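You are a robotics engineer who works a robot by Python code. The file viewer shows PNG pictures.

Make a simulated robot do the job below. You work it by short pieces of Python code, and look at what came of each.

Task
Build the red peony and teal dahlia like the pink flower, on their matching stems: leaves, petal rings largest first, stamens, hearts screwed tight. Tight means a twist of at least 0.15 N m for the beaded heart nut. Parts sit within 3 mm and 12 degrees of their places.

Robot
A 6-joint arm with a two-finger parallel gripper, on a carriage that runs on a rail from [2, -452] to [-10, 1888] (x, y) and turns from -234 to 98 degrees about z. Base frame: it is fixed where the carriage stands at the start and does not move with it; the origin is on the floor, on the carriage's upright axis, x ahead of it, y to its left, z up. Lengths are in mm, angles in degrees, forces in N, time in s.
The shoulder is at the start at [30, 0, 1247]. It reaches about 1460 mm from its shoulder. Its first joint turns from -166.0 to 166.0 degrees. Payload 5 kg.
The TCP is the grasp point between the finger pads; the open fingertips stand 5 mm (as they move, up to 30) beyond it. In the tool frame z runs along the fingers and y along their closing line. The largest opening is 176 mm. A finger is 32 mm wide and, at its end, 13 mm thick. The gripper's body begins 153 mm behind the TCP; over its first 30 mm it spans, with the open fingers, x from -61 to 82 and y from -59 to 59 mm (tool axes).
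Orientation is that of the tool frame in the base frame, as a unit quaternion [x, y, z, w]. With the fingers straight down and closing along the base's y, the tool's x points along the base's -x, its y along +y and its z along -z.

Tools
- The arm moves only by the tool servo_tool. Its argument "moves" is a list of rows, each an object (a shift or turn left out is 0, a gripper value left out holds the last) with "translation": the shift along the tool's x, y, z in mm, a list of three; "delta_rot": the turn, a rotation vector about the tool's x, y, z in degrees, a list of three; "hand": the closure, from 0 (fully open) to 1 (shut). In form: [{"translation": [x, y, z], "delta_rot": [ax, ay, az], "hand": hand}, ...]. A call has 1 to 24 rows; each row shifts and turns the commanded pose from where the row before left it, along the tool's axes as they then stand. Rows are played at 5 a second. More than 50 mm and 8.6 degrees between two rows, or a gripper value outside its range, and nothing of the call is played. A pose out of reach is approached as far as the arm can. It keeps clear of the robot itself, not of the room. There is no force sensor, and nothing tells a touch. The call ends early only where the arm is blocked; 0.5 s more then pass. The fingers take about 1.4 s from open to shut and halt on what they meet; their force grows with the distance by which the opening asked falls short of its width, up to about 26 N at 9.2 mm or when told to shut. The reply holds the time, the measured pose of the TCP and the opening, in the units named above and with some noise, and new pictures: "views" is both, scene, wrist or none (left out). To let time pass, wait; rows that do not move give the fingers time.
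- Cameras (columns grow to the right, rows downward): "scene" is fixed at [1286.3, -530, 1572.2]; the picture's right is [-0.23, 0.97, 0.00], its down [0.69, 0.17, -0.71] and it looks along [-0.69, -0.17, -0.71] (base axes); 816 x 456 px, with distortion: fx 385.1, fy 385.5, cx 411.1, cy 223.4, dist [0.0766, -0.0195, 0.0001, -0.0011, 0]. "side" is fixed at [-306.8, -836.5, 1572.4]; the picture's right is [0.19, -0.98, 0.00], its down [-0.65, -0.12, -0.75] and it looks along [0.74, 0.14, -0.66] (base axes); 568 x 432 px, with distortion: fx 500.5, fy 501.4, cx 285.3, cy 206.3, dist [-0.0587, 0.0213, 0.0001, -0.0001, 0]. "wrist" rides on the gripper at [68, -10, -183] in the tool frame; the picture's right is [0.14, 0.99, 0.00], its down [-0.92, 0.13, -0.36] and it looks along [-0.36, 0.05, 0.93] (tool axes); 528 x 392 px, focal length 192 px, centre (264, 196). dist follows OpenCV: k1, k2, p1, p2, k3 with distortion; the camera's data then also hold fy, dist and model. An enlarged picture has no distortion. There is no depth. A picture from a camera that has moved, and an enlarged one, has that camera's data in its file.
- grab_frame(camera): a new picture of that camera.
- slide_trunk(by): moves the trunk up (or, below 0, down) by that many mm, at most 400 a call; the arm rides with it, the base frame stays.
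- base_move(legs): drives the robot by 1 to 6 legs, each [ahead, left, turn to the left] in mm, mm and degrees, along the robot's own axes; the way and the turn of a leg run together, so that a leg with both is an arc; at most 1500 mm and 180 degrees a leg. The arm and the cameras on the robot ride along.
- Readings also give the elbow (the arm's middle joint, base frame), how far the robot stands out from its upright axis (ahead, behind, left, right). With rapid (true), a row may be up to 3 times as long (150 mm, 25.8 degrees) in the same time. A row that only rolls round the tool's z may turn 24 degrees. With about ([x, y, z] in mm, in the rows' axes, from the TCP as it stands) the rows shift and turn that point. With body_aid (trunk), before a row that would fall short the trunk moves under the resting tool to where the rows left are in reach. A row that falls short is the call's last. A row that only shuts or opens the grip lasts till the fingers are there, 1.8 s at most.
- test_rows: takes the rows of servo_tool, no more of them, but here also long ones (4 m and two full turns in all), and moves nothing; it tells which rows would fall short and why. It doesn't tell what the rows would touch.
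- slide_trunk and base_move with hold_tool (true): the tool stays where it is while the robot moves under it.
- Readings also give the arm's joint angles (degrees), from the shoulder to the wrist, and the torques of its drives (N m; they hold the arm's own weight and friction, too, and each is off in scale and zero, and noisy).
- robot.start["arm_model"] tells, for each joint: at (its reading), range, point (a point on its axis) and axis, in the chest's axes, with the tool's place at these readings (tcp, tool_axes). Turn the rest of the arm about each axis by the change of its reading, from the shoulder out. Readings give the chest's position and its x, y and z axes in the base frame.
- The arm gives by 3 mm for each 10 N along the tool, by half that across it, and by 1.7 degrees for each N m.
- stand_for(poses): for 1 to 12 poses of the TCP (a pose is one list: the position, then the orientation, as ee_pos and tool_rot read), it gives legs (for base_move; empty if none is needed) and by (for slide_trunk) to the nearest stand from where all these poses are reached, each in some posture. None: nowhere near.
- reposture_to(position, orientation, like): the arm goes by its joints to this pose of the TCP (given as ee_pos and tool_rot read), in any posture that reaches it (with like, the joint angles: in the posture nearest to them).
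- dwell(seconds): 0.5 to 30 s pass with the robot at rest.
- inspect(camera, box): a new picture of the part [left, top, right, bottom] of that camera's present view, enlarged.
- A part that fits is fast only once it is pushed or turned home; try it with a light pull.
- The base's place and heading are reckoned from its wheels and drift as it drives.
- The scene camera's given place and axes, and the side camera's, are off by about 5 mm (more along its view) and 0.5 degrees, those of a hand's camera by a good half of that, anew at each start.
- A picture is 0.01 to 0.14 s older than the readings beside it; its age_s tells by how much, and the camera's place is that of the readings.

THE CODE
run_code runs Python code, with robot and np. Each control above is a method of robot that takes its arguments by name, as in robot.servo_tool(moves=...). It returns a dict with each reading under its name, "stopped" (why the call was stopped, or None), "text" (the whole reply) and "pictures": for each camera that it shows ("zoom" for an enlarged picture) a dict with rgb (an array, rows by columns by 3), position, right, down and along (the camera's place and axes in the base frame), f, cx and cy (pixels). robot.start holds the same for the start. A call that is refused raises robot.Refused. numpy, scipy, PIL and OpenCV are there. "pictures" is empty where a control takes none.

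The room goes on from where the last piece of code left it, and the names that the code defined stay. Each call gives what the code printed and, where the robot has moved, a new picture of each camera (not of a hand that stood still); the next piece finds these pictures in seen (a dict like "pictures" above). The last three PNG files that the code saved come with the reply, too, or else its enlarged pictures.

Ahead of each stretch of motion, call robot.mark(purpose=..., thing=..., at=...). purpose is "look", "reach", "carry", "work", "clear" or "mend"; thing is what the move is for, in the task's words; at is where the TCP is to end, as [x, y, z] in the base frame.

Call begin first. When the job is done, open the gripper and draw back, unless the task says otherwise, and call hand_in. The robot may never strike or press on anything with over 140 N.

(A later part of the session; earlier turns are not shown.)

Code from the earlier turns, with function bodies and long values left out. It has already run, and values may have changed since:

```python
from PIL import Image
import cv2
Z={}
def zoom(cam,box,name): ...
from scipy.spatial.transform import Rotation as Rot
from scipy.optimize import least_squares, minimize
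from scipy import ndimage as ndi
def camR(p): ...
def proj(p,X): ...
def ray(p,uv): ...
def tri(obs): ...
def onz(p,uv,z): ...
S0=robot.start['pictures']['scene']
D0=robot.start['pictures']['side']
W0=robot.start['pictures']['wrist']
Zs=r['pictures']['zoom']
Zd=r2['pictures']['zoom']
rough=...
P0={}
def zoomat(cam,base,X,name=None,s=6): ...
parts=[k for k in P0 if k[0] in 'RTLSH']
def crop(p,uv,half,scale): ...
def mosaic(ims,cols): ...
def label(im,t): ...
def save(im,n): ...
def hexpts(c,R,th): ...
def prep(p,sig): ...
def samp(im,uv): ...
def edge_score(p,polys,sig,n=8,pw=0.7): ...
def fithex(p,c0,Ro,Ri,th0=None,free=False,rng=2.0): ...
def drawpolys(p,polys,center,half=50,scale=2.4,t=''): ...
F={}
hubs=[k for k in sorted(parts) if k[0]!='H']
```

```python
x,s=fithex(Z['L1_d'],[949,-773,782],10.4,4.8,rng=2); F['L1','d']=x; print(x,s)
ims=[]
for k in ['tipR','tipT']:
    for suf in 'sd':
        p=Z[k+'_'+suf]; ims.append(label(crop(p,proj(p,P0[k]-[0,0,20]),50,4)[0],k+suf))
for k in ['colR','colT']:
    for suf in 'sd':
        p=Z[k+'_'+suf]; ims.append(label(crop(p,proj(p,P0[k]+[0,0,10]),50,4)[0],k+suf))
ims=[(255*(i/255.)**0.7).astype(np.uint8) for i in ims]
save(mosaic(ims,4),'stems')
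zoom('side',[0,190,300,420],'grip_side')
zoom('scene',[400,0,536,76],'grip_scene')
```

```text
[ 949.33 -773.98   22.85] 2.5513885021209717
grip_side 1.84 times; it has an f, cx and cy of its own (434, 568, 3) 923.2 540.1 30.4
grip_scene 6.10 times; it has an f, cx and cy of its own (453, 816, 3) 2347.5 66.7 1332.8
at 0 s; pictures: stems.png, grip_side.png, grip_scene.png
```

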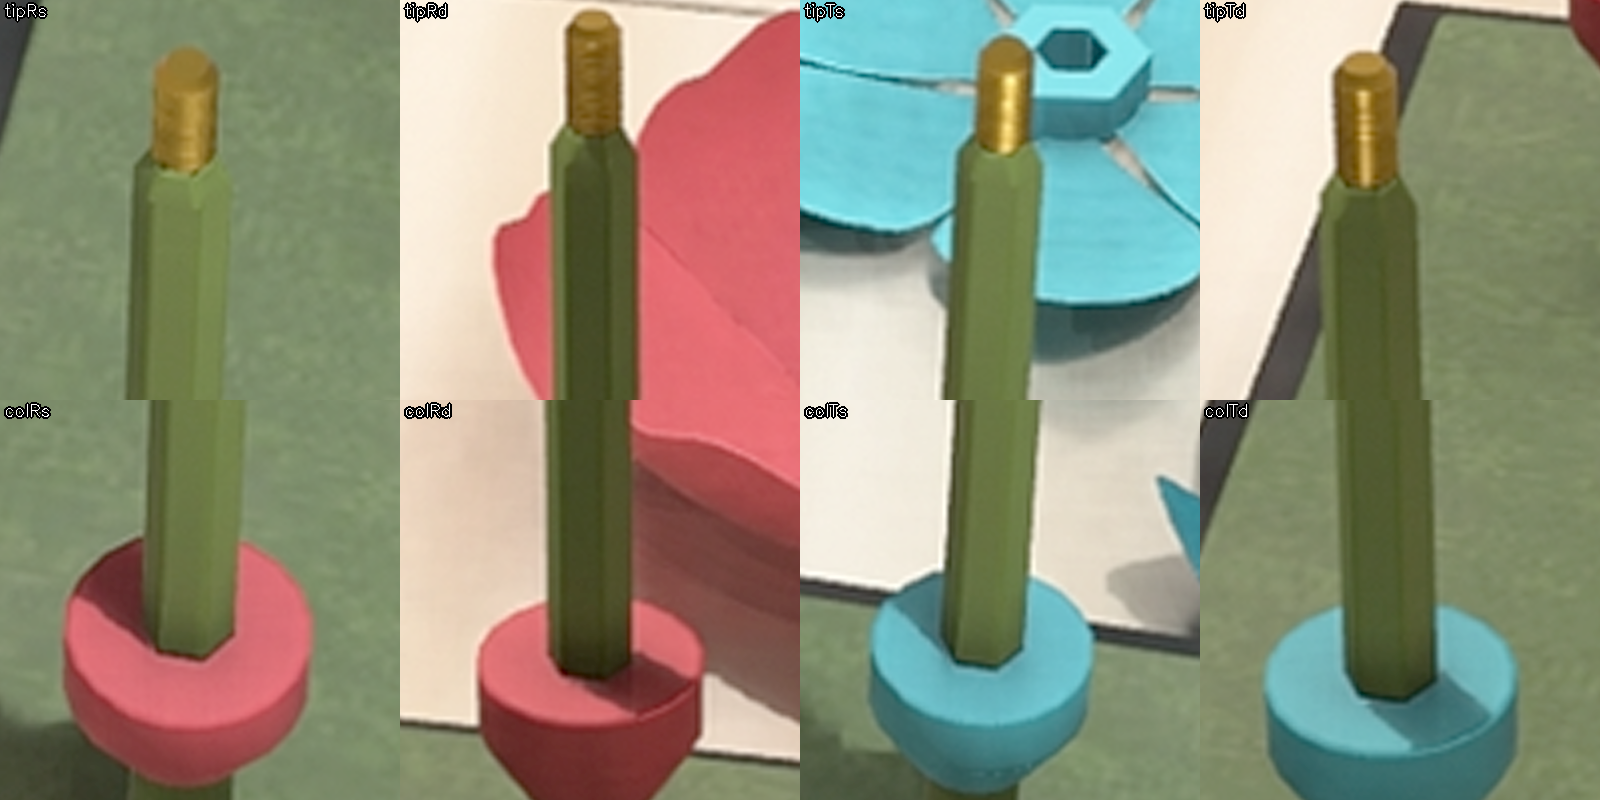

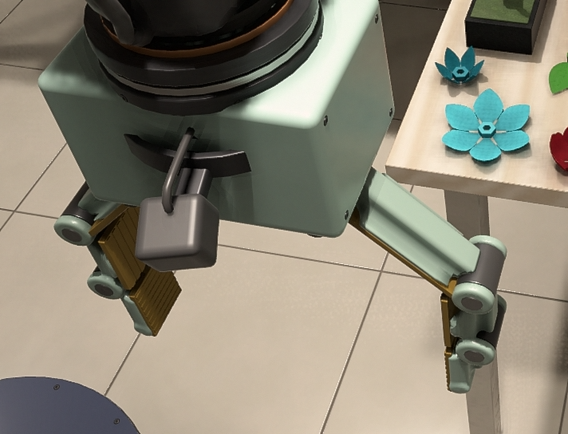

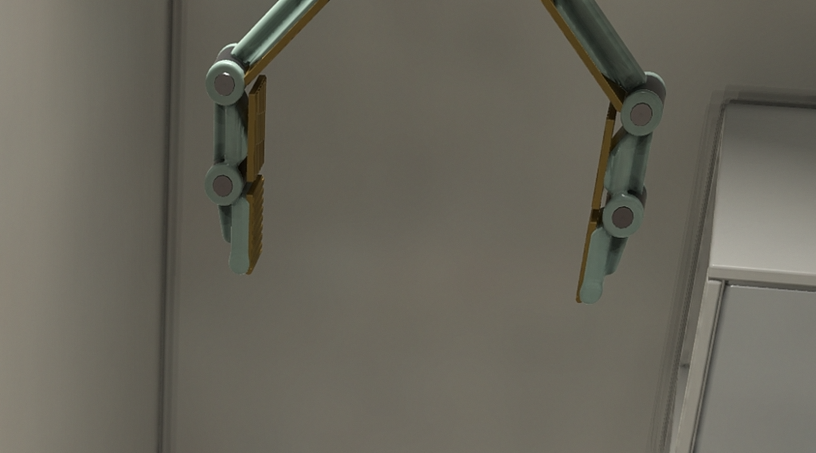

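```python
def gridcrop(p,X,half,scale,t='',step=20):
    uv=proj(p,X); uv=np.round(uv); im,M=crop(p,uv,half,scale); im=np.ascontiguousarray((255*(im/255.)**0.8).astype(np.uint8))
    return label(im,t),M
C={}
for k in hubs:
    o=[(Z[k+'_'+suf],proj(Z[k+'_'+suf],[F[k,suf][0],F[k,suf][1],782])) for suf in 'sd' if (k,suf) in F]
    if len(o)==2:
        X,e=tri(o); C[k]=X; print(k,X,np.round(e,2))
    else: C[k]=np.array([F[k,'s'][0]+1,F[k,'s'][1]+1,783.5])
MM={}
for grp in 'RT':
    ims=[]
    for k in [grp+str(i) for i in range(1,8)]:
        for suf in 'sd':
            half=[200,170,150,130,120,100,100][int(k[1])-1]
            im,M=gridcrop(Z[k+'_'+suf],C[k]+[0,0,10],half,200/half,k+suf); MM[k,suf]=M; ims.append(im)
    save(mosaic(ims,4),'rings'+grp)
```

```text
L1 [ 946.45 -774.57  783.96] [0.47 0.47]
L2 [ 538.35 -719.84  783.11] [1.13 1.13]
R1 [ 921.98 -635.62  784.24] [0.67 0.67]
R2 [ 721.25 -765.76  783.38] [0.73 0.73]
R3 [ 501.39 -874.17  782.05] [0.62 0.62]
R4 [ 608.46 -797.73  782.97] [0.75 0.75]
R6 [ 373.57 -749.08  782.12] [1.34 1.34]
R7 [ 367.32 -818.41  781.63] [1.06 1.06]
S1 [ 804.95 -809.28  783.59] [0.55 0.55]
S2 [ 961.05 -877.65  783.55] [0.33 0.33]
T1 [ 397.65 -640.3   782.8 ] [1.5 1.5]
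T2 [ 715.15 -898.63  782.81] [0.38 0.38]
T3 [ 391.09 -900.71  781.36] [0.78 0.78]
T4 [ 606.75 -899.26  782.56] [0.49 0.49]
T5 [ 817.35 -712.62  783.97] [0.66 0.66]
T6 [ 482.05 -586.91  783.46] [1.44 1.44]
at 0 s; pictures: ringsR.png, ringsT.png
```

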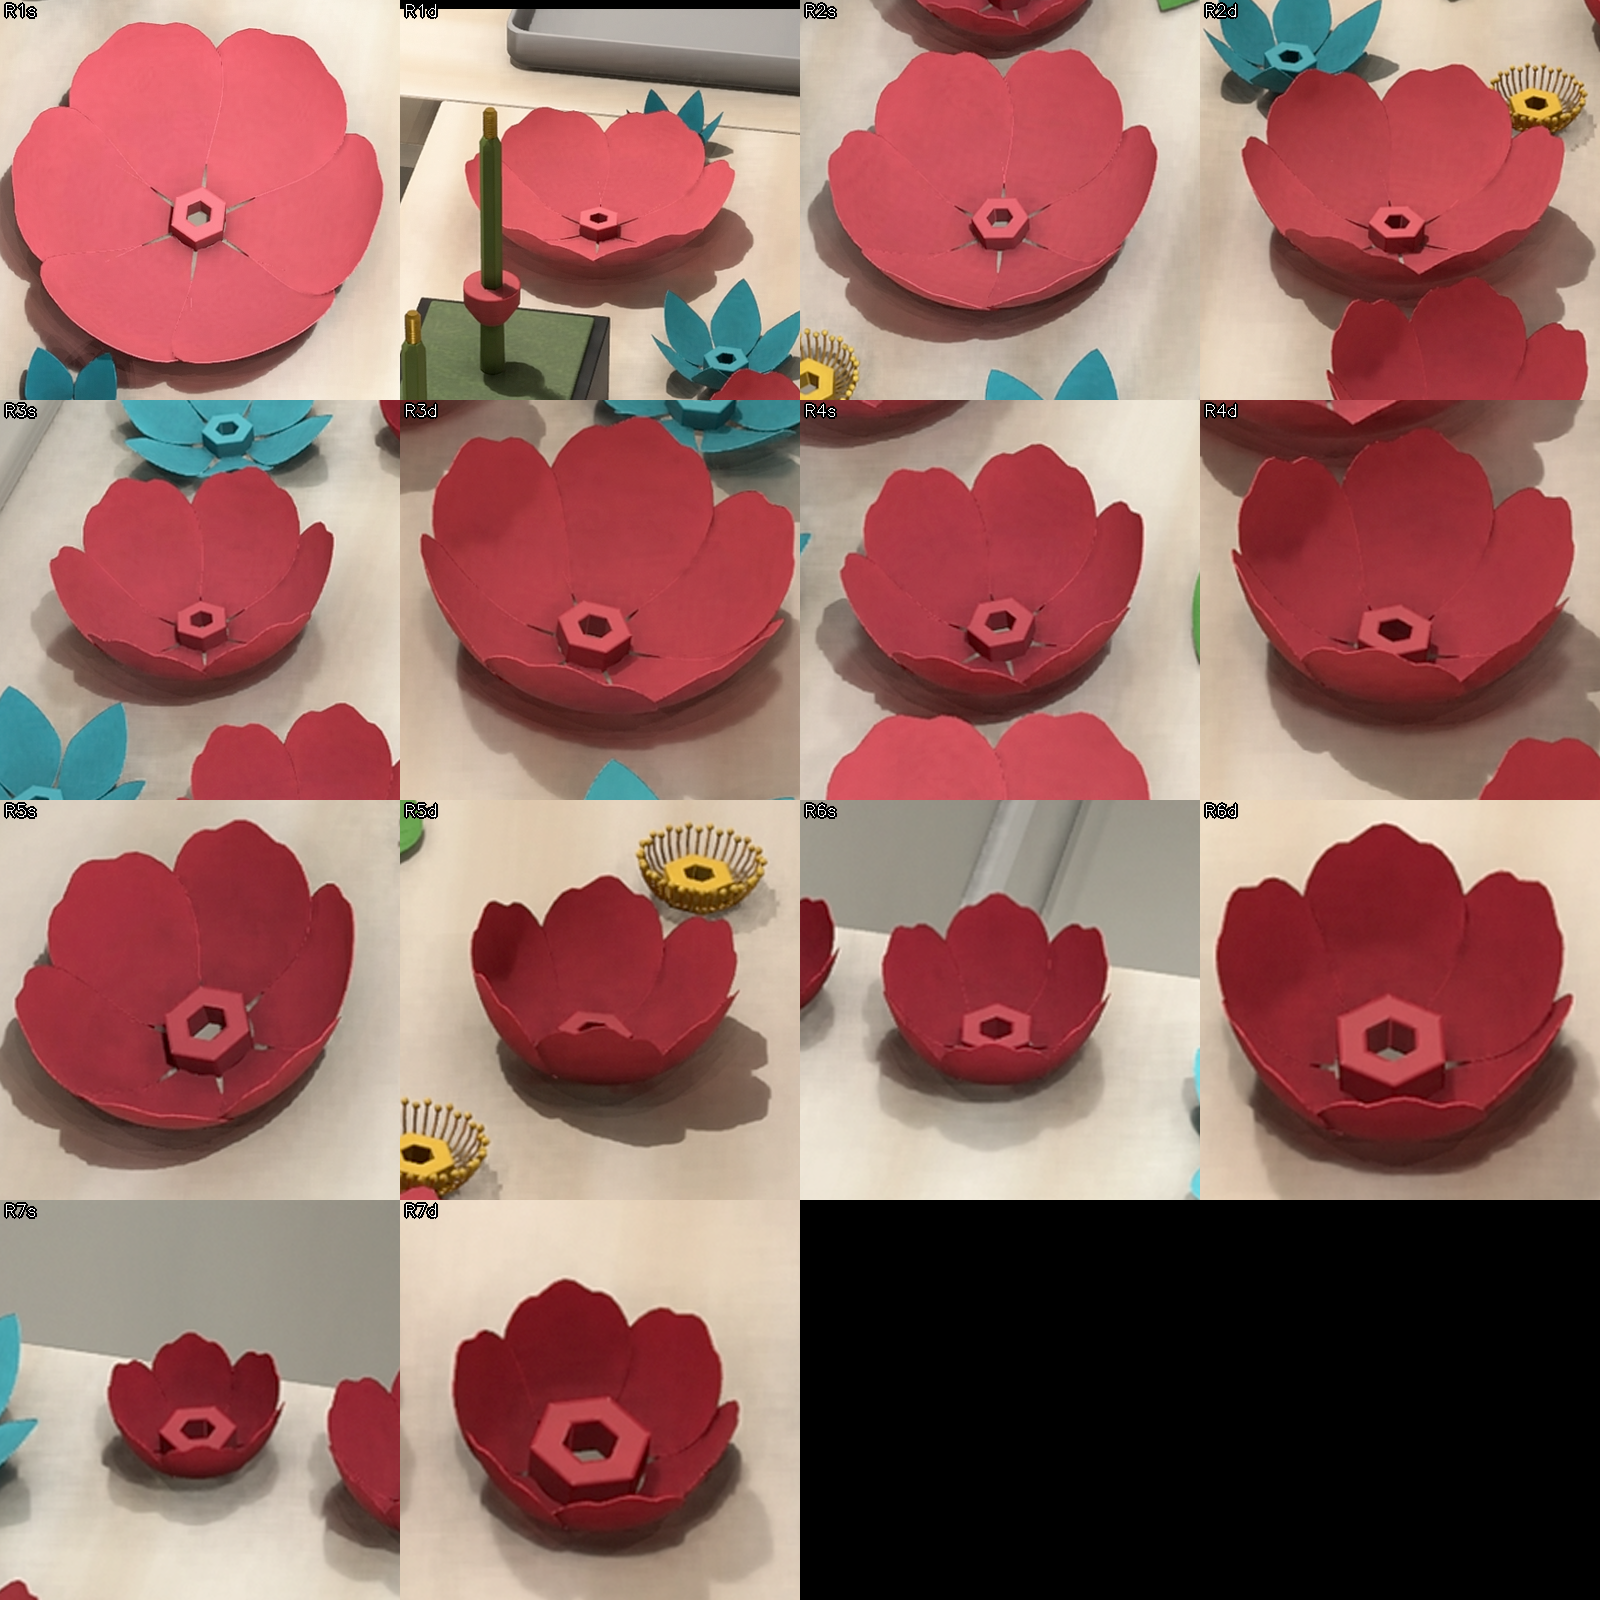

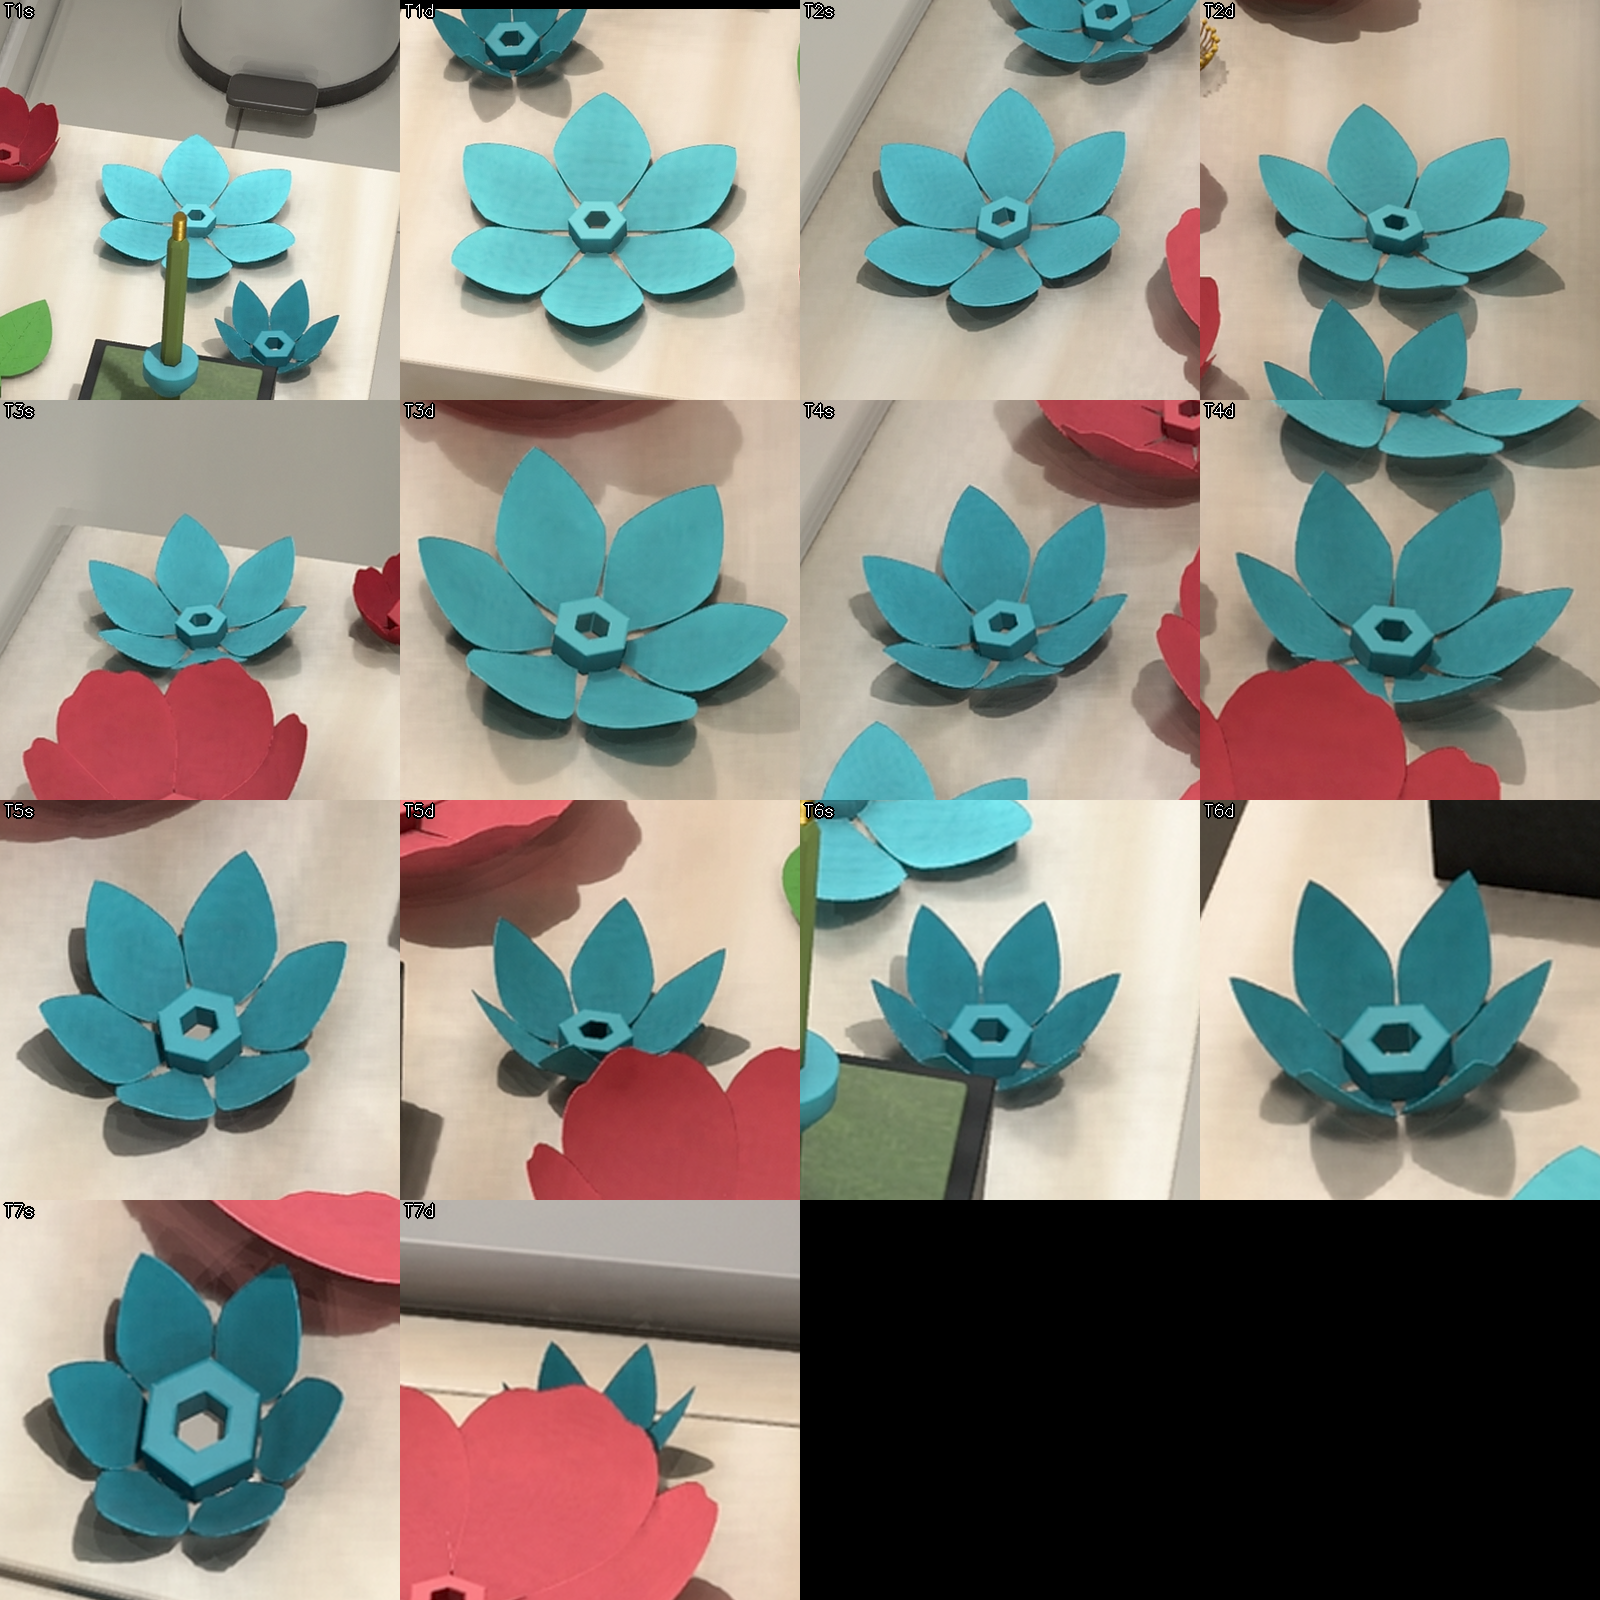

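```python
tips={
('R1','s'):[(135,22),(295,38),(382,185),(25,125)],('R2','s'):[(925,52),(1085,57),(1152,135),(838,138)],
('R3','d'):[(478,439),(655,419),(788,503),(424,537)],('R4','d'):[(1268,461),(1425,430),(1558,497),(1234,552)],
('R5','s'):[(100,859),(240,820),(334,884),(22,970)],('R6','d'):[(1385,824),(1242,882),(1538,876),(1570,997)],('R7','d'):[(566,1280),(690,1315),(468,1335),(735,1402)],
('T1','d'):[(604,93),(465,145),(736,147)],('T2','s'):[(1009,88),(882,144),(1125,132)],('T3','d'):[(534,447),(716,486),(419,538),(787,615)],
('T4','d'):[(1325,471),(1492,489),(1237,553),(1572,589)],('T5','s'):[(94,881),(246,851),(346,942),(41,1002)],('T6','d'):[(1310,880),(1470,871),(1551,961),(1230,978)],('T7','s'):[(141,1253),(290,1265),(52,1369),(338,1384)]}
SH={}
for (k,suf),pts in tips.items():
    n=(int(k[1])-1)*2+(suf=='d'); off=np.array([(n%4)*400,(n//4)*400]); M=MM[k,suf]
    uv=(np.array(pts)-off-M[:,2])/M[0,0]; p=Z[k+'_'+suf]; c=np.array([F[k,suf][0],F[k,suf][1],782])
    def res(x):
        q=proj(p,hexpts(c+[0,0,x[1]],x[0],x[2])); d=uv[:,None]-q[None]; i=np.linalg.norm(d,axis=2).argmin(1); return d[np.arange(len(uv)),i].ravel()
    o=min((least_squares(res,[r0,20,t0]) for t0 in (0,15,30,45) for r0 in (30,60)),key=lambda o:o.cost)
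    SH[k]=o.x; print(k,'r,h above hub top',o.x[:2],'petal ang',round(o.x[2]%60,1),'rel hub',round((o.x[2]-F[k,suf][2]+15)%60-15,1),'rms',round(np.sqrt(o.cost*2/len(uv)),1))
# stem tips and collars
def frommos(k,suf,dz,pt,n):
    p=Z[k+'_'+suf]; _,M=crop(p,proj(p,P0[k]+[0,0,dz]),50,4); off=np.array([(n%4)*400,(n//4)*400]); return p,(np.array(pt)-off-M[:,2])/4
print('tipR',tri([frommos('tipR','s',-20,(187,63),0),frommos('tipR','d',-20,(594,18),1)]))
print('tipT',tri([frommos('tipT','s',-20,(1006,46),2),frommos('tipT','d',-20,(1365,62),3)]))
print('thr base R',tri([frommos('tipR','s',-20,(184,150),0),frommos('tipR','d',-20,(595,124),1)]))
print('thr base T',tri([frommos('tipT','s',-20,(1002,138),2),frommos('tipT','d',-20,(1368,174),3)]))
print('colR',tri([frommos('colR','s',10,(189,630),4),frommos('colR','d',10,(590,662),5)]))
print('colT',tri([frommos('colT','s',10,(982,641),6),frommos('colT','d',10,(1391,677),7)]))
```

```text
R1 r,h above hub top [60.28 39.92] petal ang 35.1 rel hub 27.7 rms 9.8
R2 r,h above hub top [54.48 41.  ] petal ang 42.7 rel hub -2.0 rms 9.5
R3 r,h above hub top [50.53 38.14] petal ang 49.1 rel hub 27.4 rms 6.3
R4 r,h above hub top [44.11 34.13] petal ang 57.8 rel hub 0.1 rms 5.4
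R5 r,h above hub top [33.69 36.58] petal ang 0.4 rel hub 27.7 rms 7.1
R6 r,h above hub top [30.09 24.59] petal ang 13.9 rel hub 1.5 rms 5.3
R7 r,h above hub top [22.44 17.25] petal ang 20.9 rel hub 32.4 rms 3.5
T1 r,h above hub top [56.83  8.05] petal ang 10.2 rel hub 30.0 rms 1.1
T2 r,h above hub top [52.33 14.26] petal ang 17.4 rel hub -1.0 rms 0.8
T3 r,h above hub top [47.23 18.81] petal ang 24.2 rel hub 30.0 rms 1.7
T4 r,h above hub top [42.26 20.2 ] petal ang 30.6 rel hub -0.5 rms 1.1
T5 r,h above hub top [35.86 21.08] petal ang 56.9 rel hub 29.0 rms 1.2
T6 r,h above hub top [30.39 18.  ] petal ang 44.9 rel hub -0.6 rms 0.6
T7 r,h above hub top [23.42 16.87] petal ang 39.1 rel hub 30.4 rms 3.0
tipR (array([ 733.69, -622.26,  950.87]), [1.1283824859543603, 1.1283824859542295])
tipT (array([ 587.23, -623.14,  950.44]), [1.474896335735354, 1.4748963357351885])
thr base R (array([ 733.49, -622.24,  938.75]), [1.072362089464585, 1.0723620894644528])
thr base T (array([ 587.35, -622.96,  937.98]), [1.3702519631262575, 1.3702519631262413])
colR (array([ 733.93, -621.87,  866.48]), [0.9734085896769938, 0.9734085896772334])
colT (array([ 587.04, -622.84,  866.65]), [1.2431746138963014, 1.2431746138963626])
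at 0 s; pictures: none, as the robot has not moved
```

```python
print('floor/wall wrist',onz(W0,(213,20),0),onz(W0,(212,150),0))
print('table far edge scene',onz(Zs,(388,23),775),onz(Zs,(211,335),775),' side',onz(Zd,(426,420),775),onz(Zd,(424,138),775))
print('table near edge',onz(Zs,(589,50),775),onz(Zs,(531,411),775))
zoom('side',[380,20,474,92],'wall1')
zoom('scene',[300,120,480,220],'wall2')
zoom('side',[130,0,290,110],'other')
```

```text
floor/wall wrist [-567.47 -988.95   -0.  ] [  99.04 -965.99    0.  ]
table far edge scene [ 336.75 -972.28  775.  ] [1034.35 -969.8   775.  ]  side [ 328.37 -975.15  775.  ] [1037.09 -974.98  775.  ]
table near edge [ 325.24 -543.25  775.  ] [1027.53 -534.06  775.  ]
wall1 5.85 times; it has an f, cx and cy of its own (434, 568, 3) 2928.2 -555.0 1104.9
wall2 4.56 times; it has an f, cx and cy of its own (453, 816, 3) 1754.8 502.6 467.8
other 3.50 times; it has an f, cx and cy of its own (434, 568, 3) 1751.5 551.1 751.1
at 0 s; pictures: wall1.png, wall2.png, other.png
```

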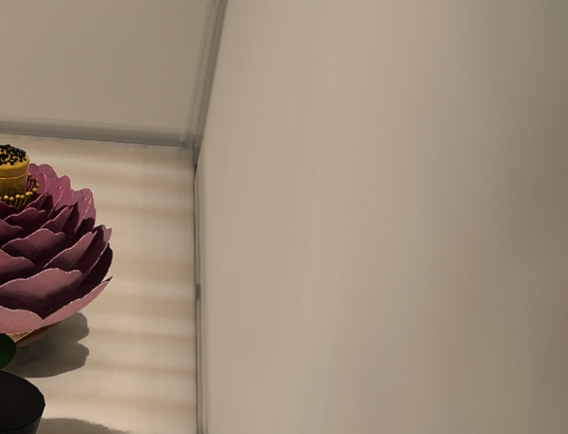

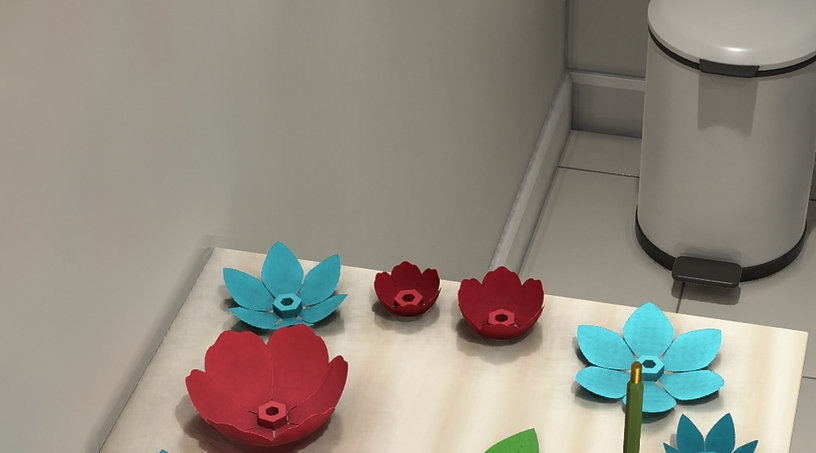

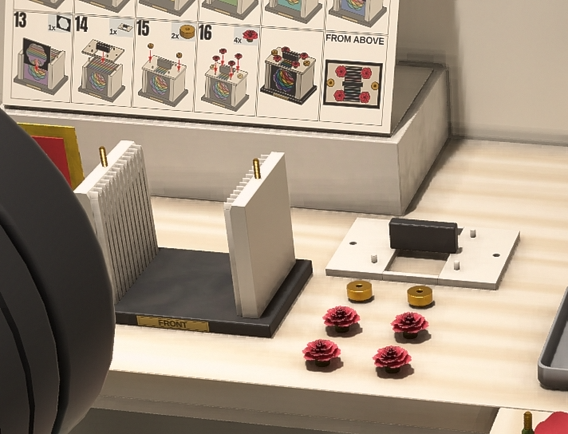

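```python
p=Z['wall2']
print('baseboard foot',onz(p,(572,130),0),onz(p,(518,275),0))
X0=onz(p,(572,130),0)
# wall corner line from the scene camera, intersect with the plane x = const
for uv in [(568,5),(568,68)]:
    o,d=ray(p,uv); 
    for xx in (X0[0]-15,X0[0]): print(o+d*(xx-o[0])/d[0])
p=Z['wall1']; print('far corner',onz(p,(197,150),775),onz(p,(195,430),775),onz(p,(204,430),775))
for uv in [(227,0),(200,150)]:
    o,d=ray(p,uv); print(o+d*(onz(p,(197,150),775)[0]-o[0])/d[0])
im=cv2.resize(D0['rgb'],None,fx=2,fy=2,interpolation=cv2.INTER_CUBIC); im=np.ascontiguousarray((255*(im/255.)**0.7).astype(np.uint8))
def circ(c,r,n=(0,0,1),N=48):
    n=np.array(n,float);n/=np.linalg.norm(n); a=np.cross(n,[1,0,0] if abs(n[0])<.9 else [0,1,0]);a/=np.linalg.norm(a);b=np.cross(n,a)
    t=np.linspace(0,2*np.pi,N,endpoint=False)[:,None]; return np.array(c)+r*(np.cos(t)*a+np.sin(t)*b)
def dr(im,p,P,s=1,col=(255,255,0),closed=True):
    uv=(proj(p,P)+.5)*s-.5; cv2.polylines(im,[np.round(uv*16).astype(np.int32)],closed,col,1,cv2.LINE_AA,4)
tc=np.array([-48.4,-649.5,1080.8])
for h in (153,240):
    dr(im,D0,tc+np.array([[-61,-59,h],[61,-59,h],[61,59,h],[-61,59,h]]),2)
dr(im,D0,circ(tc+[0,0,263],50),2,(255,0,0))
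ax=np.array([0.9927,-0.1204,0]); wc=tc+[0,0,333]
for s_ in (-50,0,50): dr(im,D0,circ(wc+ax*s_,45,ax),2,(0,255,255))
save(im,'wristbulk')
zoom('wrist',[0,130,264,326],'wf1')
zoom('wrist',[264,130,528,326],'wf2')
```

```text
baseboard foot [-998.25 -966.69    0.  ] [-626.17 -966.8     0.  ]
[-1013.25  -981.92   208.98]
[-998.25 -978.98  217.87]
[-1013.25  -979.02   101.1 ]
[-998.25 -976.09  110.69]
far corner [1611.26 -972.24  775.  ] [1226.3  -970.53  775.  ] [1227.25 -975.48  775.  ]
[1611.26 -974.52  873.6 ]
[1611.26 -974.15  775.15]
wf1 2.00 times; it has an f, cx and cy of its own (392, 528, 3) 384.7 528.0 132.0
wf2 2.00 times; it has an f, cx and cy of its own (392, 528, 3) 384.7 0.0 132.0
at 0 s; pictures: wristbulk.png, wf1.png, wf2.png
```

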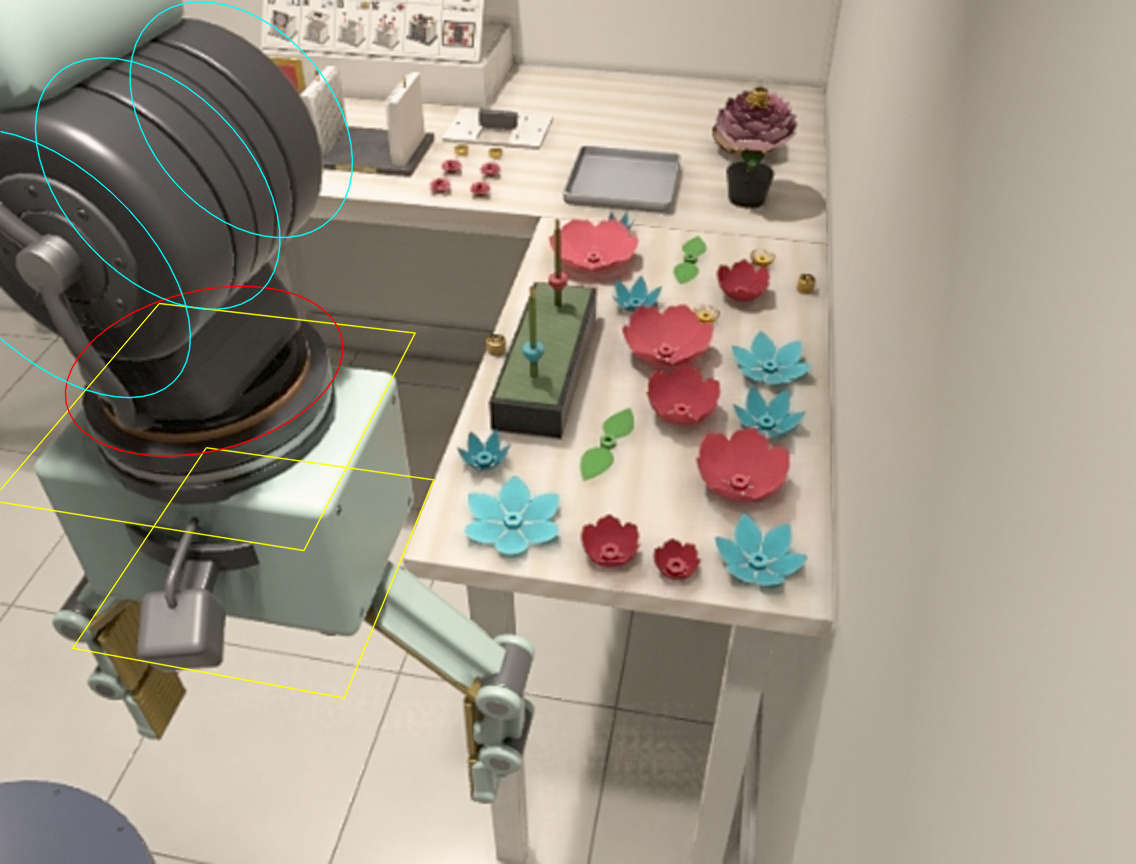

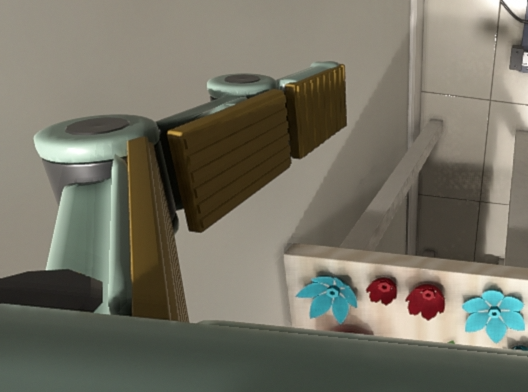

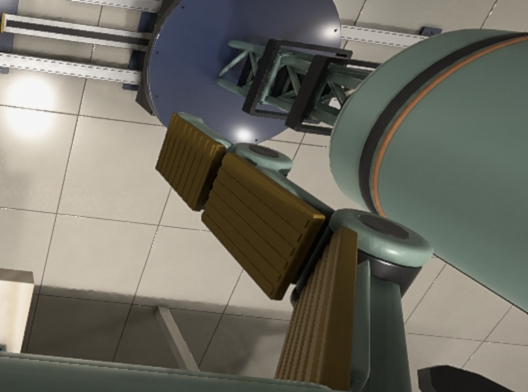

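```python
ims=[]
for k in ['L1','L2']:
    for suf in 'sd':
        im,M=gridcrop(Z[k+'_'+suf],C[k],210,400/420*1.0,k+suf); MM[k,suf]=M; ims.append(im)
for k in ['S1','S2']:
    for suf in 'sd':
        im,M=gridcrop(Z[k+'_'+suf],C[k],66.67,3,k+suf); MM[k,suf]=M; ims.append(im)
for k in ['H1','H2']:
    for suf in 'sd':
        im,M=gridcrop(Z[k+'_'+suf],P0[k]-[0,0,8],50,4,k+suf); MM[k,suf]=M; ims.append(im)
save(mosaic(ims,4),'misc')
# stem hex angle from vertical edges
ST={'R':np.array([733.7,-622.1]),'T':np.array([587.2,-623.0])}
for k in 'RT':
    for suf in 'sd':
        p=Z['tip'+k+'_'+suf]; im=prep(p,0.6); cam=np.array(p['position'])
        az=np.arctan2(cam[1]-ST[k][1],cam[0]-ST[k][0]); t=np.array([-np.sin(az),np.cos(az)])
        s_=np.arange(-8,8.01,0.1); zz=np.arange(875,915,1.0)
        X=np.stack([ST[k][0]+t[0]*s_[None]+0*zz[:,None],ST[k][1]+t[1]*s_[None]+0*zz[:,None],zz[:,None]+0*s_[None]],-1)
        v=samp(im,proj(p,X)).reshape(len(zz),len(s_),3).mean(0); g=np.linalg.norm(np.gradient(v,axis=0),axis=1)
        pk=[i for i in range(1,len(g)-1) if g[i]>g[i-1] and g[i]>=g[i+1] and g[i]>0.02]
        print(k,suf,'az',round(np.degrees(az),1),[(round(s_[i],2),round(float(g[i]),2)) for i in pk])
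```

```text
R s az 9.5 [(np.float64(-5.6), 0.51), (np.float64(-4.5), 0.07), (np.float64(-3.6), 0.28), (np.float64(0.1), 0.03), (np.float64(0.9), 0.12), (np.float64(3.6), 0.3), (np.float64(7.6), 0.02)]
R d az -168.4 [(np.float64(-5.7), 1.05), (np.float64(-4.3), 0.45), (np.float64(-3.4), 0.07), (np.float64(-0.4), 0.08), (np.float64(0.4), 0.2), (np.float64(3.3), 0.6)]
T s az 7.6 [(np.float64(-7.6), 0.04), (np.float64(-7.3), 0.04), (np.float64(-5.7), 1.46), (np.float64(-3.7), 0.23), (np.float64(0.8), 0.07), (np.float64(3.2), 0.85), (np.float64(4.3), 0.03)]
T d az -166.6 [(np.float64(-6.0), 0.5), (np.float64(-4.9), 0.26), (np.float64(-4.1), 0.08), (np.float64(-0.8), 0.08), (np.float64(-0.0), 0.12), (np.float64(2.1), 0.06), (np.float64(3.0), 0.67), (np.float64(4.0), 0.03)]
at 0 s; pictures: misc.png
```

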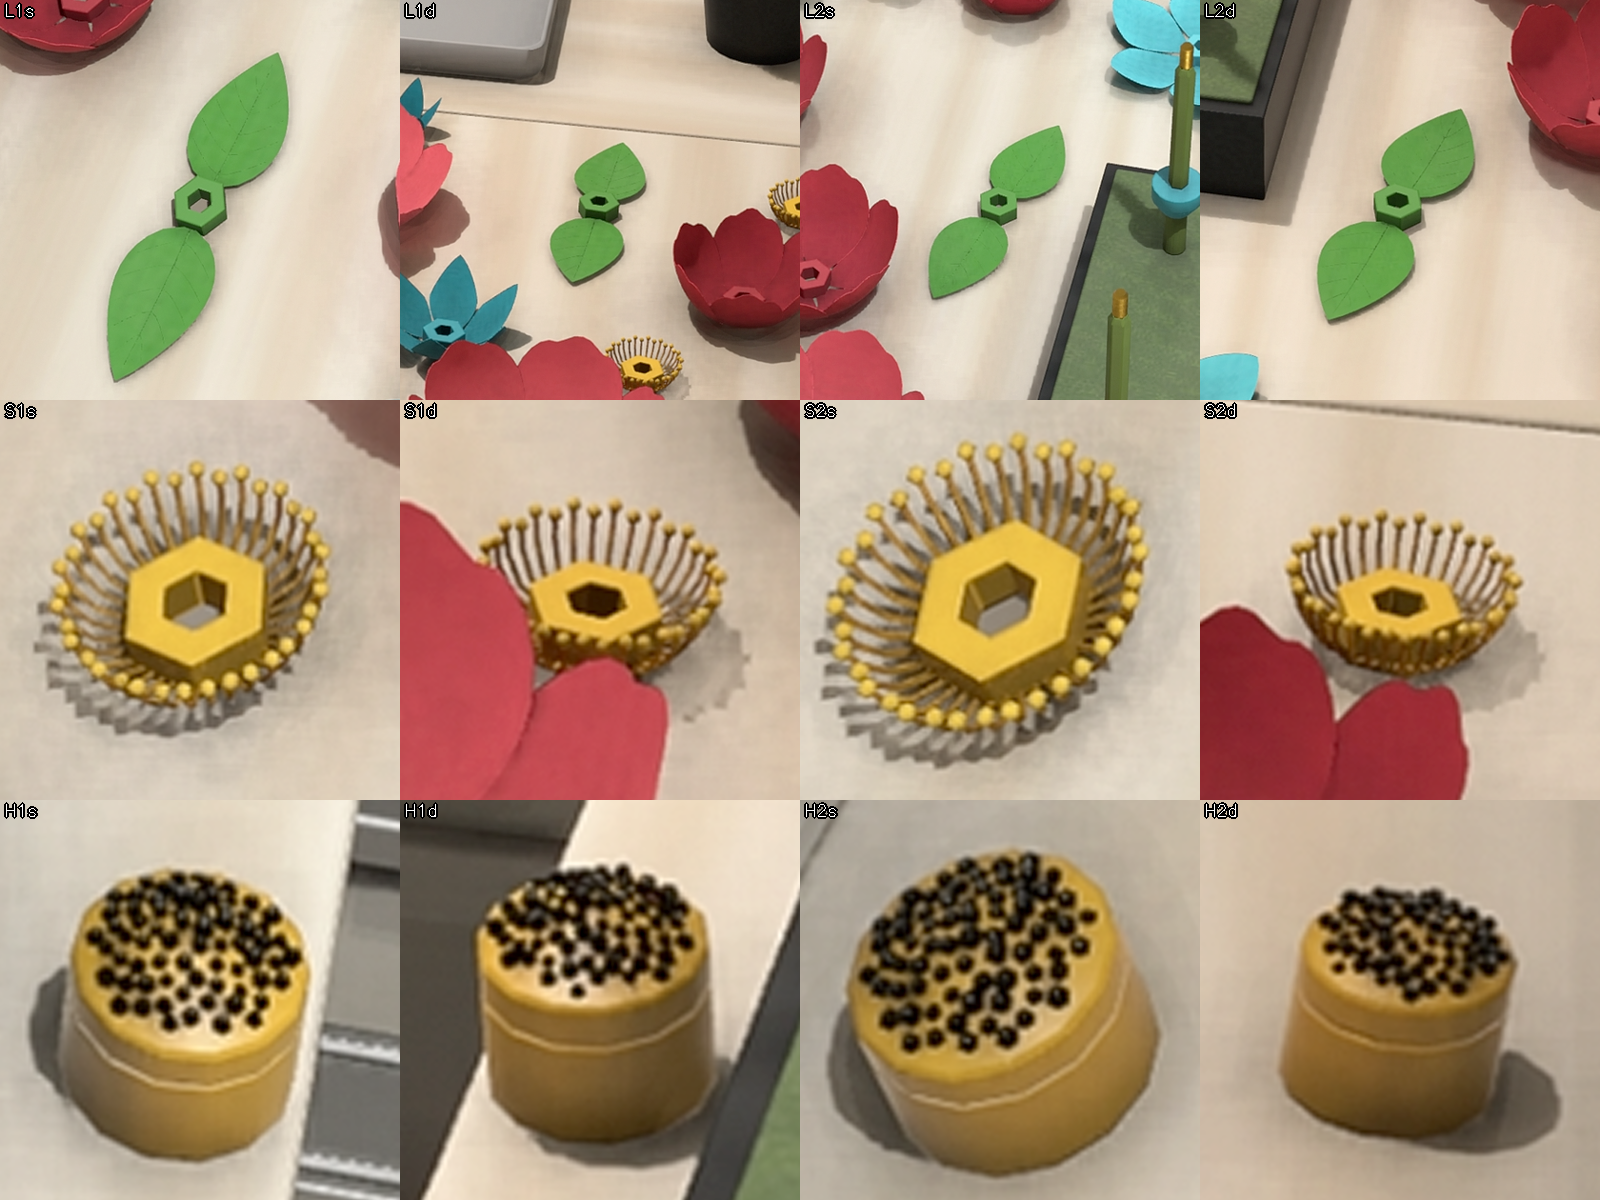

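```python
def fm(k,suf,pt,n):
    M=MM[k,suf]; off=np.array([(n%4)*400,(n//4)*400]); return Z[k+'_'+suf],(np.array(pt)-off-M[:,2])/M[0,0]
a=tri([fm('L1','s',(278,53),0),fm('L1','d',(574,283),1)]); b=tri([fm('L1','s',(114,381),0),fm('L1','d',(625,143),1)]); print('L1',a,b,np.linalg.norm(a[0]-b[0])/2,np.degrees(np.arctan2(*(b[0]-a[0])[[1,0]])))
a=tri([fm('L2','s',(1059,126),2),fm('L2','d',(1329,320),3)]); b=tri([fm('L2','s',(933,298),2),fm('L2','d',(1461,110),3)]); print('L2',a,b,np.linalg.norm(a[0]-b[0])/2,np.degrees(np.arctan2(*(b[0]-a[0])[[1,0]])))
def fitcirc(obs,x0):
    def res(x):
        r=[]
        for p,uv,c in obs:
            q=proj(p,circ([c[0],c[1],x[1]],x[0],N=720)); r.append(np.linalg.norm(q-uv,axis=1).min())
        return r
    return least_squares(res,x0,diff_step=1e-3,x_scale=1).x
c=[F['S1','s'][0],F['S1','s'][1]]
print('stamen beads r,z (hub top=782)',fitcirc([(*fm('S1','s',pt,4),c) for pt in [(197,468),(241,472),(111,498),(57,604),(321,551),(314,611),(208,690),(163,691),(82,655)]],[18,788]))
def fitcirc2(obs,x0,z=None):
    def res(x):
        return [np.linalg.norm(proj(p,circ([x[0],x[1],z],x[2],N=1440))-uv,axis=1).min() for p,uv in obs]
    return minimize(lambda x:np.sum(np.square(res(x))),x0,method='Nelder-Mead',options=dict(initial_simplex=np.vstack([x0,x0+np.eye(3)]))).x
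for k,suf,n,top,bot in [('H1','s',8,[(190,868),(75,950),(308,975),(170,1058),(250,1050),(105,1025),(120,885),(270,900)],[(62,1075),(190,1161),(120,1140),(270,1135),(298,1100)]),
                        ('H1','d',9,[(476,935),(708,935),(580,1008),(500,980),(680,985)],[(488,1085),(585,1142),(712,1085),(520,1122),(680,1120)]),
                        ('H2','s',10,[(1015,848),(848,1000),(1110,930),(930,1078),(1040,1050),(900,895),(1085,875)],[(1000,1175),(1160,1025),(1095,1140),(915,1150)]),
                        ('H2','d',11,[(1300,950),(1517,965),(1405,1017),(1335,998),(1480,1005)],[(1282,1075),(1385,1136),(1490,1100),(1320,1118),(1450,1128)])]:
    for pts,z in ((top,795),(bot,775)):
        print(k,suf,z,fitcirc2([fm(k,suf,pt,n) for pt in pts],np.array([P0[k][0],P0[k][1],13.]),z))
# model leaf
p=Z['model_side']; print('pot base',onz(p,(259,385),775),'pot rays',[onz(p,(268,305),z) for z in (820,830,840)])
print('model heart',tri([(Z['model_side'],(299,63)),(Z['model_scene'],(322,218))]))
```

```text
L1 (array([ 878.29, -768.97,  777.67]), [0.07418011653847731, 0.07418011653841784]) (array([1014.91, -781.63,  777.9 ]), [0.12118406315251803, 0.12118406315264423]) 68.60499230154446 -5.292101331819619
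L2 (array([ 471.99, -703.61,  776.95]), [0.8181469753925149, 0.8181469753922139]) (array([ 604.71, -736.23,  777.22]), [0.9276868674358918, 0.9276868674358777]) 68.33268981825543 -13.809721556599694
stamen beads r,z (hub top=782) [ 17.92 787.16]
H1 s 795 [ 686.05 -551.52   12.33]
H1 s 775 [ 683.37 -551.14   13.01]
H1 d 795 [ 684.68 -549.59   12.49]
H1 d 775 [ 687.   -548.94   12.42]
H2 s 795 [ 905.64 -940.76   12.25]
H2 s 775 [ 904.14 -942.37   12.89]
H2 d 795 [ 901.12 -940.72   12.59]
H2 d 775 [ 905.78 -941.28   12.38]
pot base [1150.52 -846.73  775.  ] pot rays [array([1155.54, -845.98,  820.  ]), array([1136.11, -845.86,  830.  ]), array([1116.67, -845.73,  840.  ])]
model heart (array([1143.8 , -846.21,  959.17]), [0.6815110501381578, 0.6815110501381743])
at 0 s; pictures: none, as the robot has not moved
```

```python
AM=robot.start['arm_model']
def fk(q):
    T=np.eye(4); out=[]
    for i in range(7):
        a=np.array(AM['axis'][i],float); pt=np.array(AM['point'][i],float)
        out.append(T[:3,:3]@pt+T[:3,3])
        if i==2: continue
        R=Rot.from_rotvec(a/np.linalg.norm(a)*np.radians(q[i]-AM['at'][i])).as_matrix()
        A=np.eye(4);A[:3,:3]=R;A[:3,3]=pt-R@pt; T=T@A
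    return T[:3,:3]@np.array(AM['tcp'])+T[:3,3], T[:3,:3]@np.array(AM['tool_axes']).T, np.array(out)
def Rtool(psi,tilt=0):
    # psi: heading of the closing axis; tilt: turn about the closing axis (top of the hand leans to the camera side for tilt>0)
    y=np.array([np.cos(np.radians(psi)),np.sin(np.radians(psi)),0]); z=np.array([0,0,-1.]); x=np.cross(y,z)
    R=np.stack([x,y,z],1); return R@Rot.from_rotvec([0,-np.radians(tilt),0]).as_matrix()
def ik(p,R,chest,q0=(30,40,0,90,0,50,0)):
    def res(x):
        q=np.insert(x,2,0); pp,RR,_=fk(q); return np.r_[pp+chest-p,200*Rot.from_matrix(RR.T@R).as_rotvec()]
    o=least_squares(res,np.delete(np.array(q0,float),2)); return np.insert(o.x,2,0),np.sqrt(2*o.cost)
print(Rtool(90),Rtool(0,15))
for by in (-320,-350,-380):
    ch=np.array([1,by,1248.]); print(by)
    for k,z in [('T1',810),('T1',950),('T6',1000),('S2',810),('S2',1000),('T7',820),('H2',820),('H1',820)]:
        X=(C[k] if k in C else P0[k]).copy(); X[2]=z
        q,e=ik(X,Rtool(90),ch); print('  ',k,z,q,round(e,1))
```

```text
[[-1.  0.  0.]
 [ 0.  1.  0.]
 [ 0.  0. -1.]] [[ 0.    1.    0.  ]
 [ 0.97  0.   -0.26]
 [-0.26  0.   -0.97]]
-320
   T1 810 [ 41.14  51.99   0.   139.88  -0.01 -11.88 -41.14] 0.0
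   T1 950 [ 41.14  35.6    0.   141.09   0.03   3.3  -41.18] 0.0
   T6 1000 [ 30.62  31.09   0.   135.86   0.01  13.05 -30.63] 0.0
   S2 810 [ 30.95  79.53   0.    38.16  -0.    62.3  -30.95] 0.0
   S2 1000 [ 30.95  69.22   0.    38.88  -0.    71.89 -30.95] 0.0
   T7 820 [ 19.2   72.09   0.    55.59  -0.    52.31 -19.21] 0.0
   H2 820 [ 35.41  76.95   0.    43.26  -0.    59.78 -35.42] 0.0
   H1 820 [ 19.41  53.06   0.   114.38   0.01  12.54 -19.42] 0.0
-350
   T1 810 [ 38.37  52.29   0.   142.16  -0.01 -14.46 -38.37] 0.0
   T1 950 [ 38.37  35.29   0.   143.42   0.08   1.28 -38.46] 0.0
   T6 1000 [ 27.71  30.59   0.   137.63   0.01  11.77 -27.73] 0.0
   S2 810 [ 29.57  77.21   0.    43.94  -0.    58.84 -29.58] 0.0
   S2 1000 [ 29.57  66.8    0.    44.56  -0.    68.63 -29.58] 0.0
   T7 820 [ 17.61  71.14   0.    58.05  -0.    50.8  -17.62] 0.0
   H2 820 [ 34.09  74.69   0.    48.94  -0.    56.36 -34.09] 0.0
   H1 820 [ 17.03  52.81   0.   115.63   0.01  11.55 -17.05] 0.0
-380
   T1 810 [ 35.37  52.68   0.   144.29  -0.01 -16.98 -35.37] 0.0
   T1 950 [ 35.37  35.06   0.   145.6   -0.15  -0.67 -35.23] 0.0
   T6 1000 [ 24.64  30.16   0.   139.22   0.01  10.61 -24.66] 0.0
   S2 810 [ 28.15  75.32   0.    48.71  -0.    55.96 -28.16] 0.0
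   S2 1000 [ 28.15  64.8    0.    49.27  -0.    65.92 -28.16] 0.0
   T7 820 [ 16.    70.31   0.    60.21  -0.    49.47 -16.01] 0.0
   H2 820 [ 32.72  72.8    0.    53.76  -0.    53.43 -32.72] 0.0
   H1 820 [ 14.6   52.59   0.   116.71   0.01  10.69 -14.61] 0.0
at 0 s; pictures: none, as the robot has not moved
```

```python
CMD=np.array([-48.4,-649.5,1080.8,90.,0.,0.])   # x,y,z,psi,tilt,hand
LAST=robot.start
def trap(t,T,ta):
    ta=min(ta,T/2); v=1/(T-ta); t=np.clip(t,0,T)
    return np.where(t<ta,v*t*t/(2*ta),np.where(t>T-ta,1-v*(T-t)**2/(2*ta),v*(t-ta/2)))
def plan(segs,start=None):
    # segs: list of dict(to=[x,y,z,psi,tilt,hand] (None keeps), v=speed, ov=overlap in s with the one before)
    cur=np.array(CMD if start is None else start,float); k0=cur.copy(); t=0; L=[]
    for s in segs:
        to=np.array([cur[i] if a is None else a for i,a in enumerate(s['to'])],float); d=to-cur
        ta=s.get('ta',0.4)
        Tm=max(np.linalg.norm(d[:3])/s.get('v',215),np.hypot(d[3],d[4])/s.get('w',39),abs(d[5])*1.4)
        T=max(Tm+ta if Tm>ta else 2*np.sqrt(Tm*ta),s.get('T',0.2))
        t0=max(t-s.get('ov',0),0); L.append((t0,T,ta,d)); t=max(t,t0+T); cur=to
    n=int(np.ceil(t/0.2-1e-6))
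    while True:
        ts=np.arange(n+1)*t/n
        K=k0+sum(trap(ts-t0,T,ta)[:,None]*d for t0,T,ta,d in L)
        D=np.diff(K,axis=0)
        if np.linalg.norm(D[:,:3],axis=1).max()<49.5 and np.hypot(D[:,3],D[:,4]).max()<8.5: return K
        n+=1
def torows(K):
    rows=[]
    for a,b in zip(K[:-1],K[1:]):
        Ra=Rtool(a[3],a[4]);Rb=Rtool(b[3],b[4])
        rows.append(dict(translation=[round(float(v),4) for v in Ra.T@(b[:3]-a[:3])],delta_rot=[round(float(v),5) for v in np.degrees(Rot.from_matrix(Ra.T@Rb).as_rotvec())],hand=round(float(np.clip(b[5],0,1)),4)))
    return rows
def posedev(r):
    R=Rot.from_quat(r['tool_rot']).as_matrix(); Rc=Rtool(CMD[3],CMD[4])
    return np.array(r['ee_pos'])-CMD[:3], np.degrees(Rot.from_matrix(R@Rc.T).as_rotvec())
def report(r):
    dp,dr_=posedev(r)
    print('t',r['t'],'pos',r['ee_pos'],'dev',dp,dr_,'gap',r['finger_gap'],'q',r['joint angles'],'tq',r['joint torques'],'stopped',r['stopped'])
def play(K,quiet=False):
    global CMD,LAST
    rows=torows(K); nc=int(np.ceil(len(rows)/24)); idx=np.linspace(0,len(rows),nc+1).round().astype(int)
    for a,b in zip(idx[:-1],idx[1:]):
        r=robot.servo_tool(moves=rows[a:b]); CMD=K[b].copy(); LAST=r
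        if not quiet or r['stopped']: report(r)
        if r['stopped']: print(r['text']); raise RuntimeError('stopped')
    return r
def go(*segs,**kw): return play(plan(list(segs)),**kw)
def S(x=None,y=None,z=None,psi=None,tilt=None,hand=None,**kw): return dict(to=[x,y,z,psi,tilt,hand],**kw)
robot.mark(purpose='reach',thing='leaves for the teal dahlia',at=[538,-720,930])
K=plan([S(538,-400,1130,106.5,0,0.7)]); print(len(K)-1, robot.test_rows(moves=torows(K))['text'])
r=play(K)
r=robot.base_move(legs=[[0,-320,0]]); print(r['text'])
```

```text
17 every row is in reach
t 4.2 pos [537.4, -399.2, 1130.2] dev [-0.6  0.8  0.2] [-0.23 -0.03 -0.17] gap 52.3 q [38.2, 26.0, 0.0, 116.9, -0.1, 37.0, -54.5] tq [-4.39, -40.38, -0.42, -11.5, 0.14, 0.11, -0.33] stopped None
t: 6.6
ee_pos: [540.1, -719.2, 1130.0]
tool_rot: [-0.142, 0.99, -0.001, 0.001]
finger_gap: 52.3
joint angles: [38.3, 26.1, 0.0, 116.8, 0.1, 37.0, -54.6]
joint torques: [-4.8, -40.96, 0.21, -12.73, 0.19, 0.14, -0.2]
elbow: [285.9, -521.3, 1808.5]
trunk travel left (down, up): [-214.0, 136.0]
robot x, y, heading: [1.1, -319.0, -0.3]
stands out: [609.0, 247.0, 2438.0, 471.0]
chest position: [1.7, -319.2, 1247.5]
chest axes: [[1.0, 0.0001, -0.0001], [-0.0001, 1.0, 0.0], [0.0001, 0.0, 1.0]]
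at 7 s; pictures: scene, wrist, side
```

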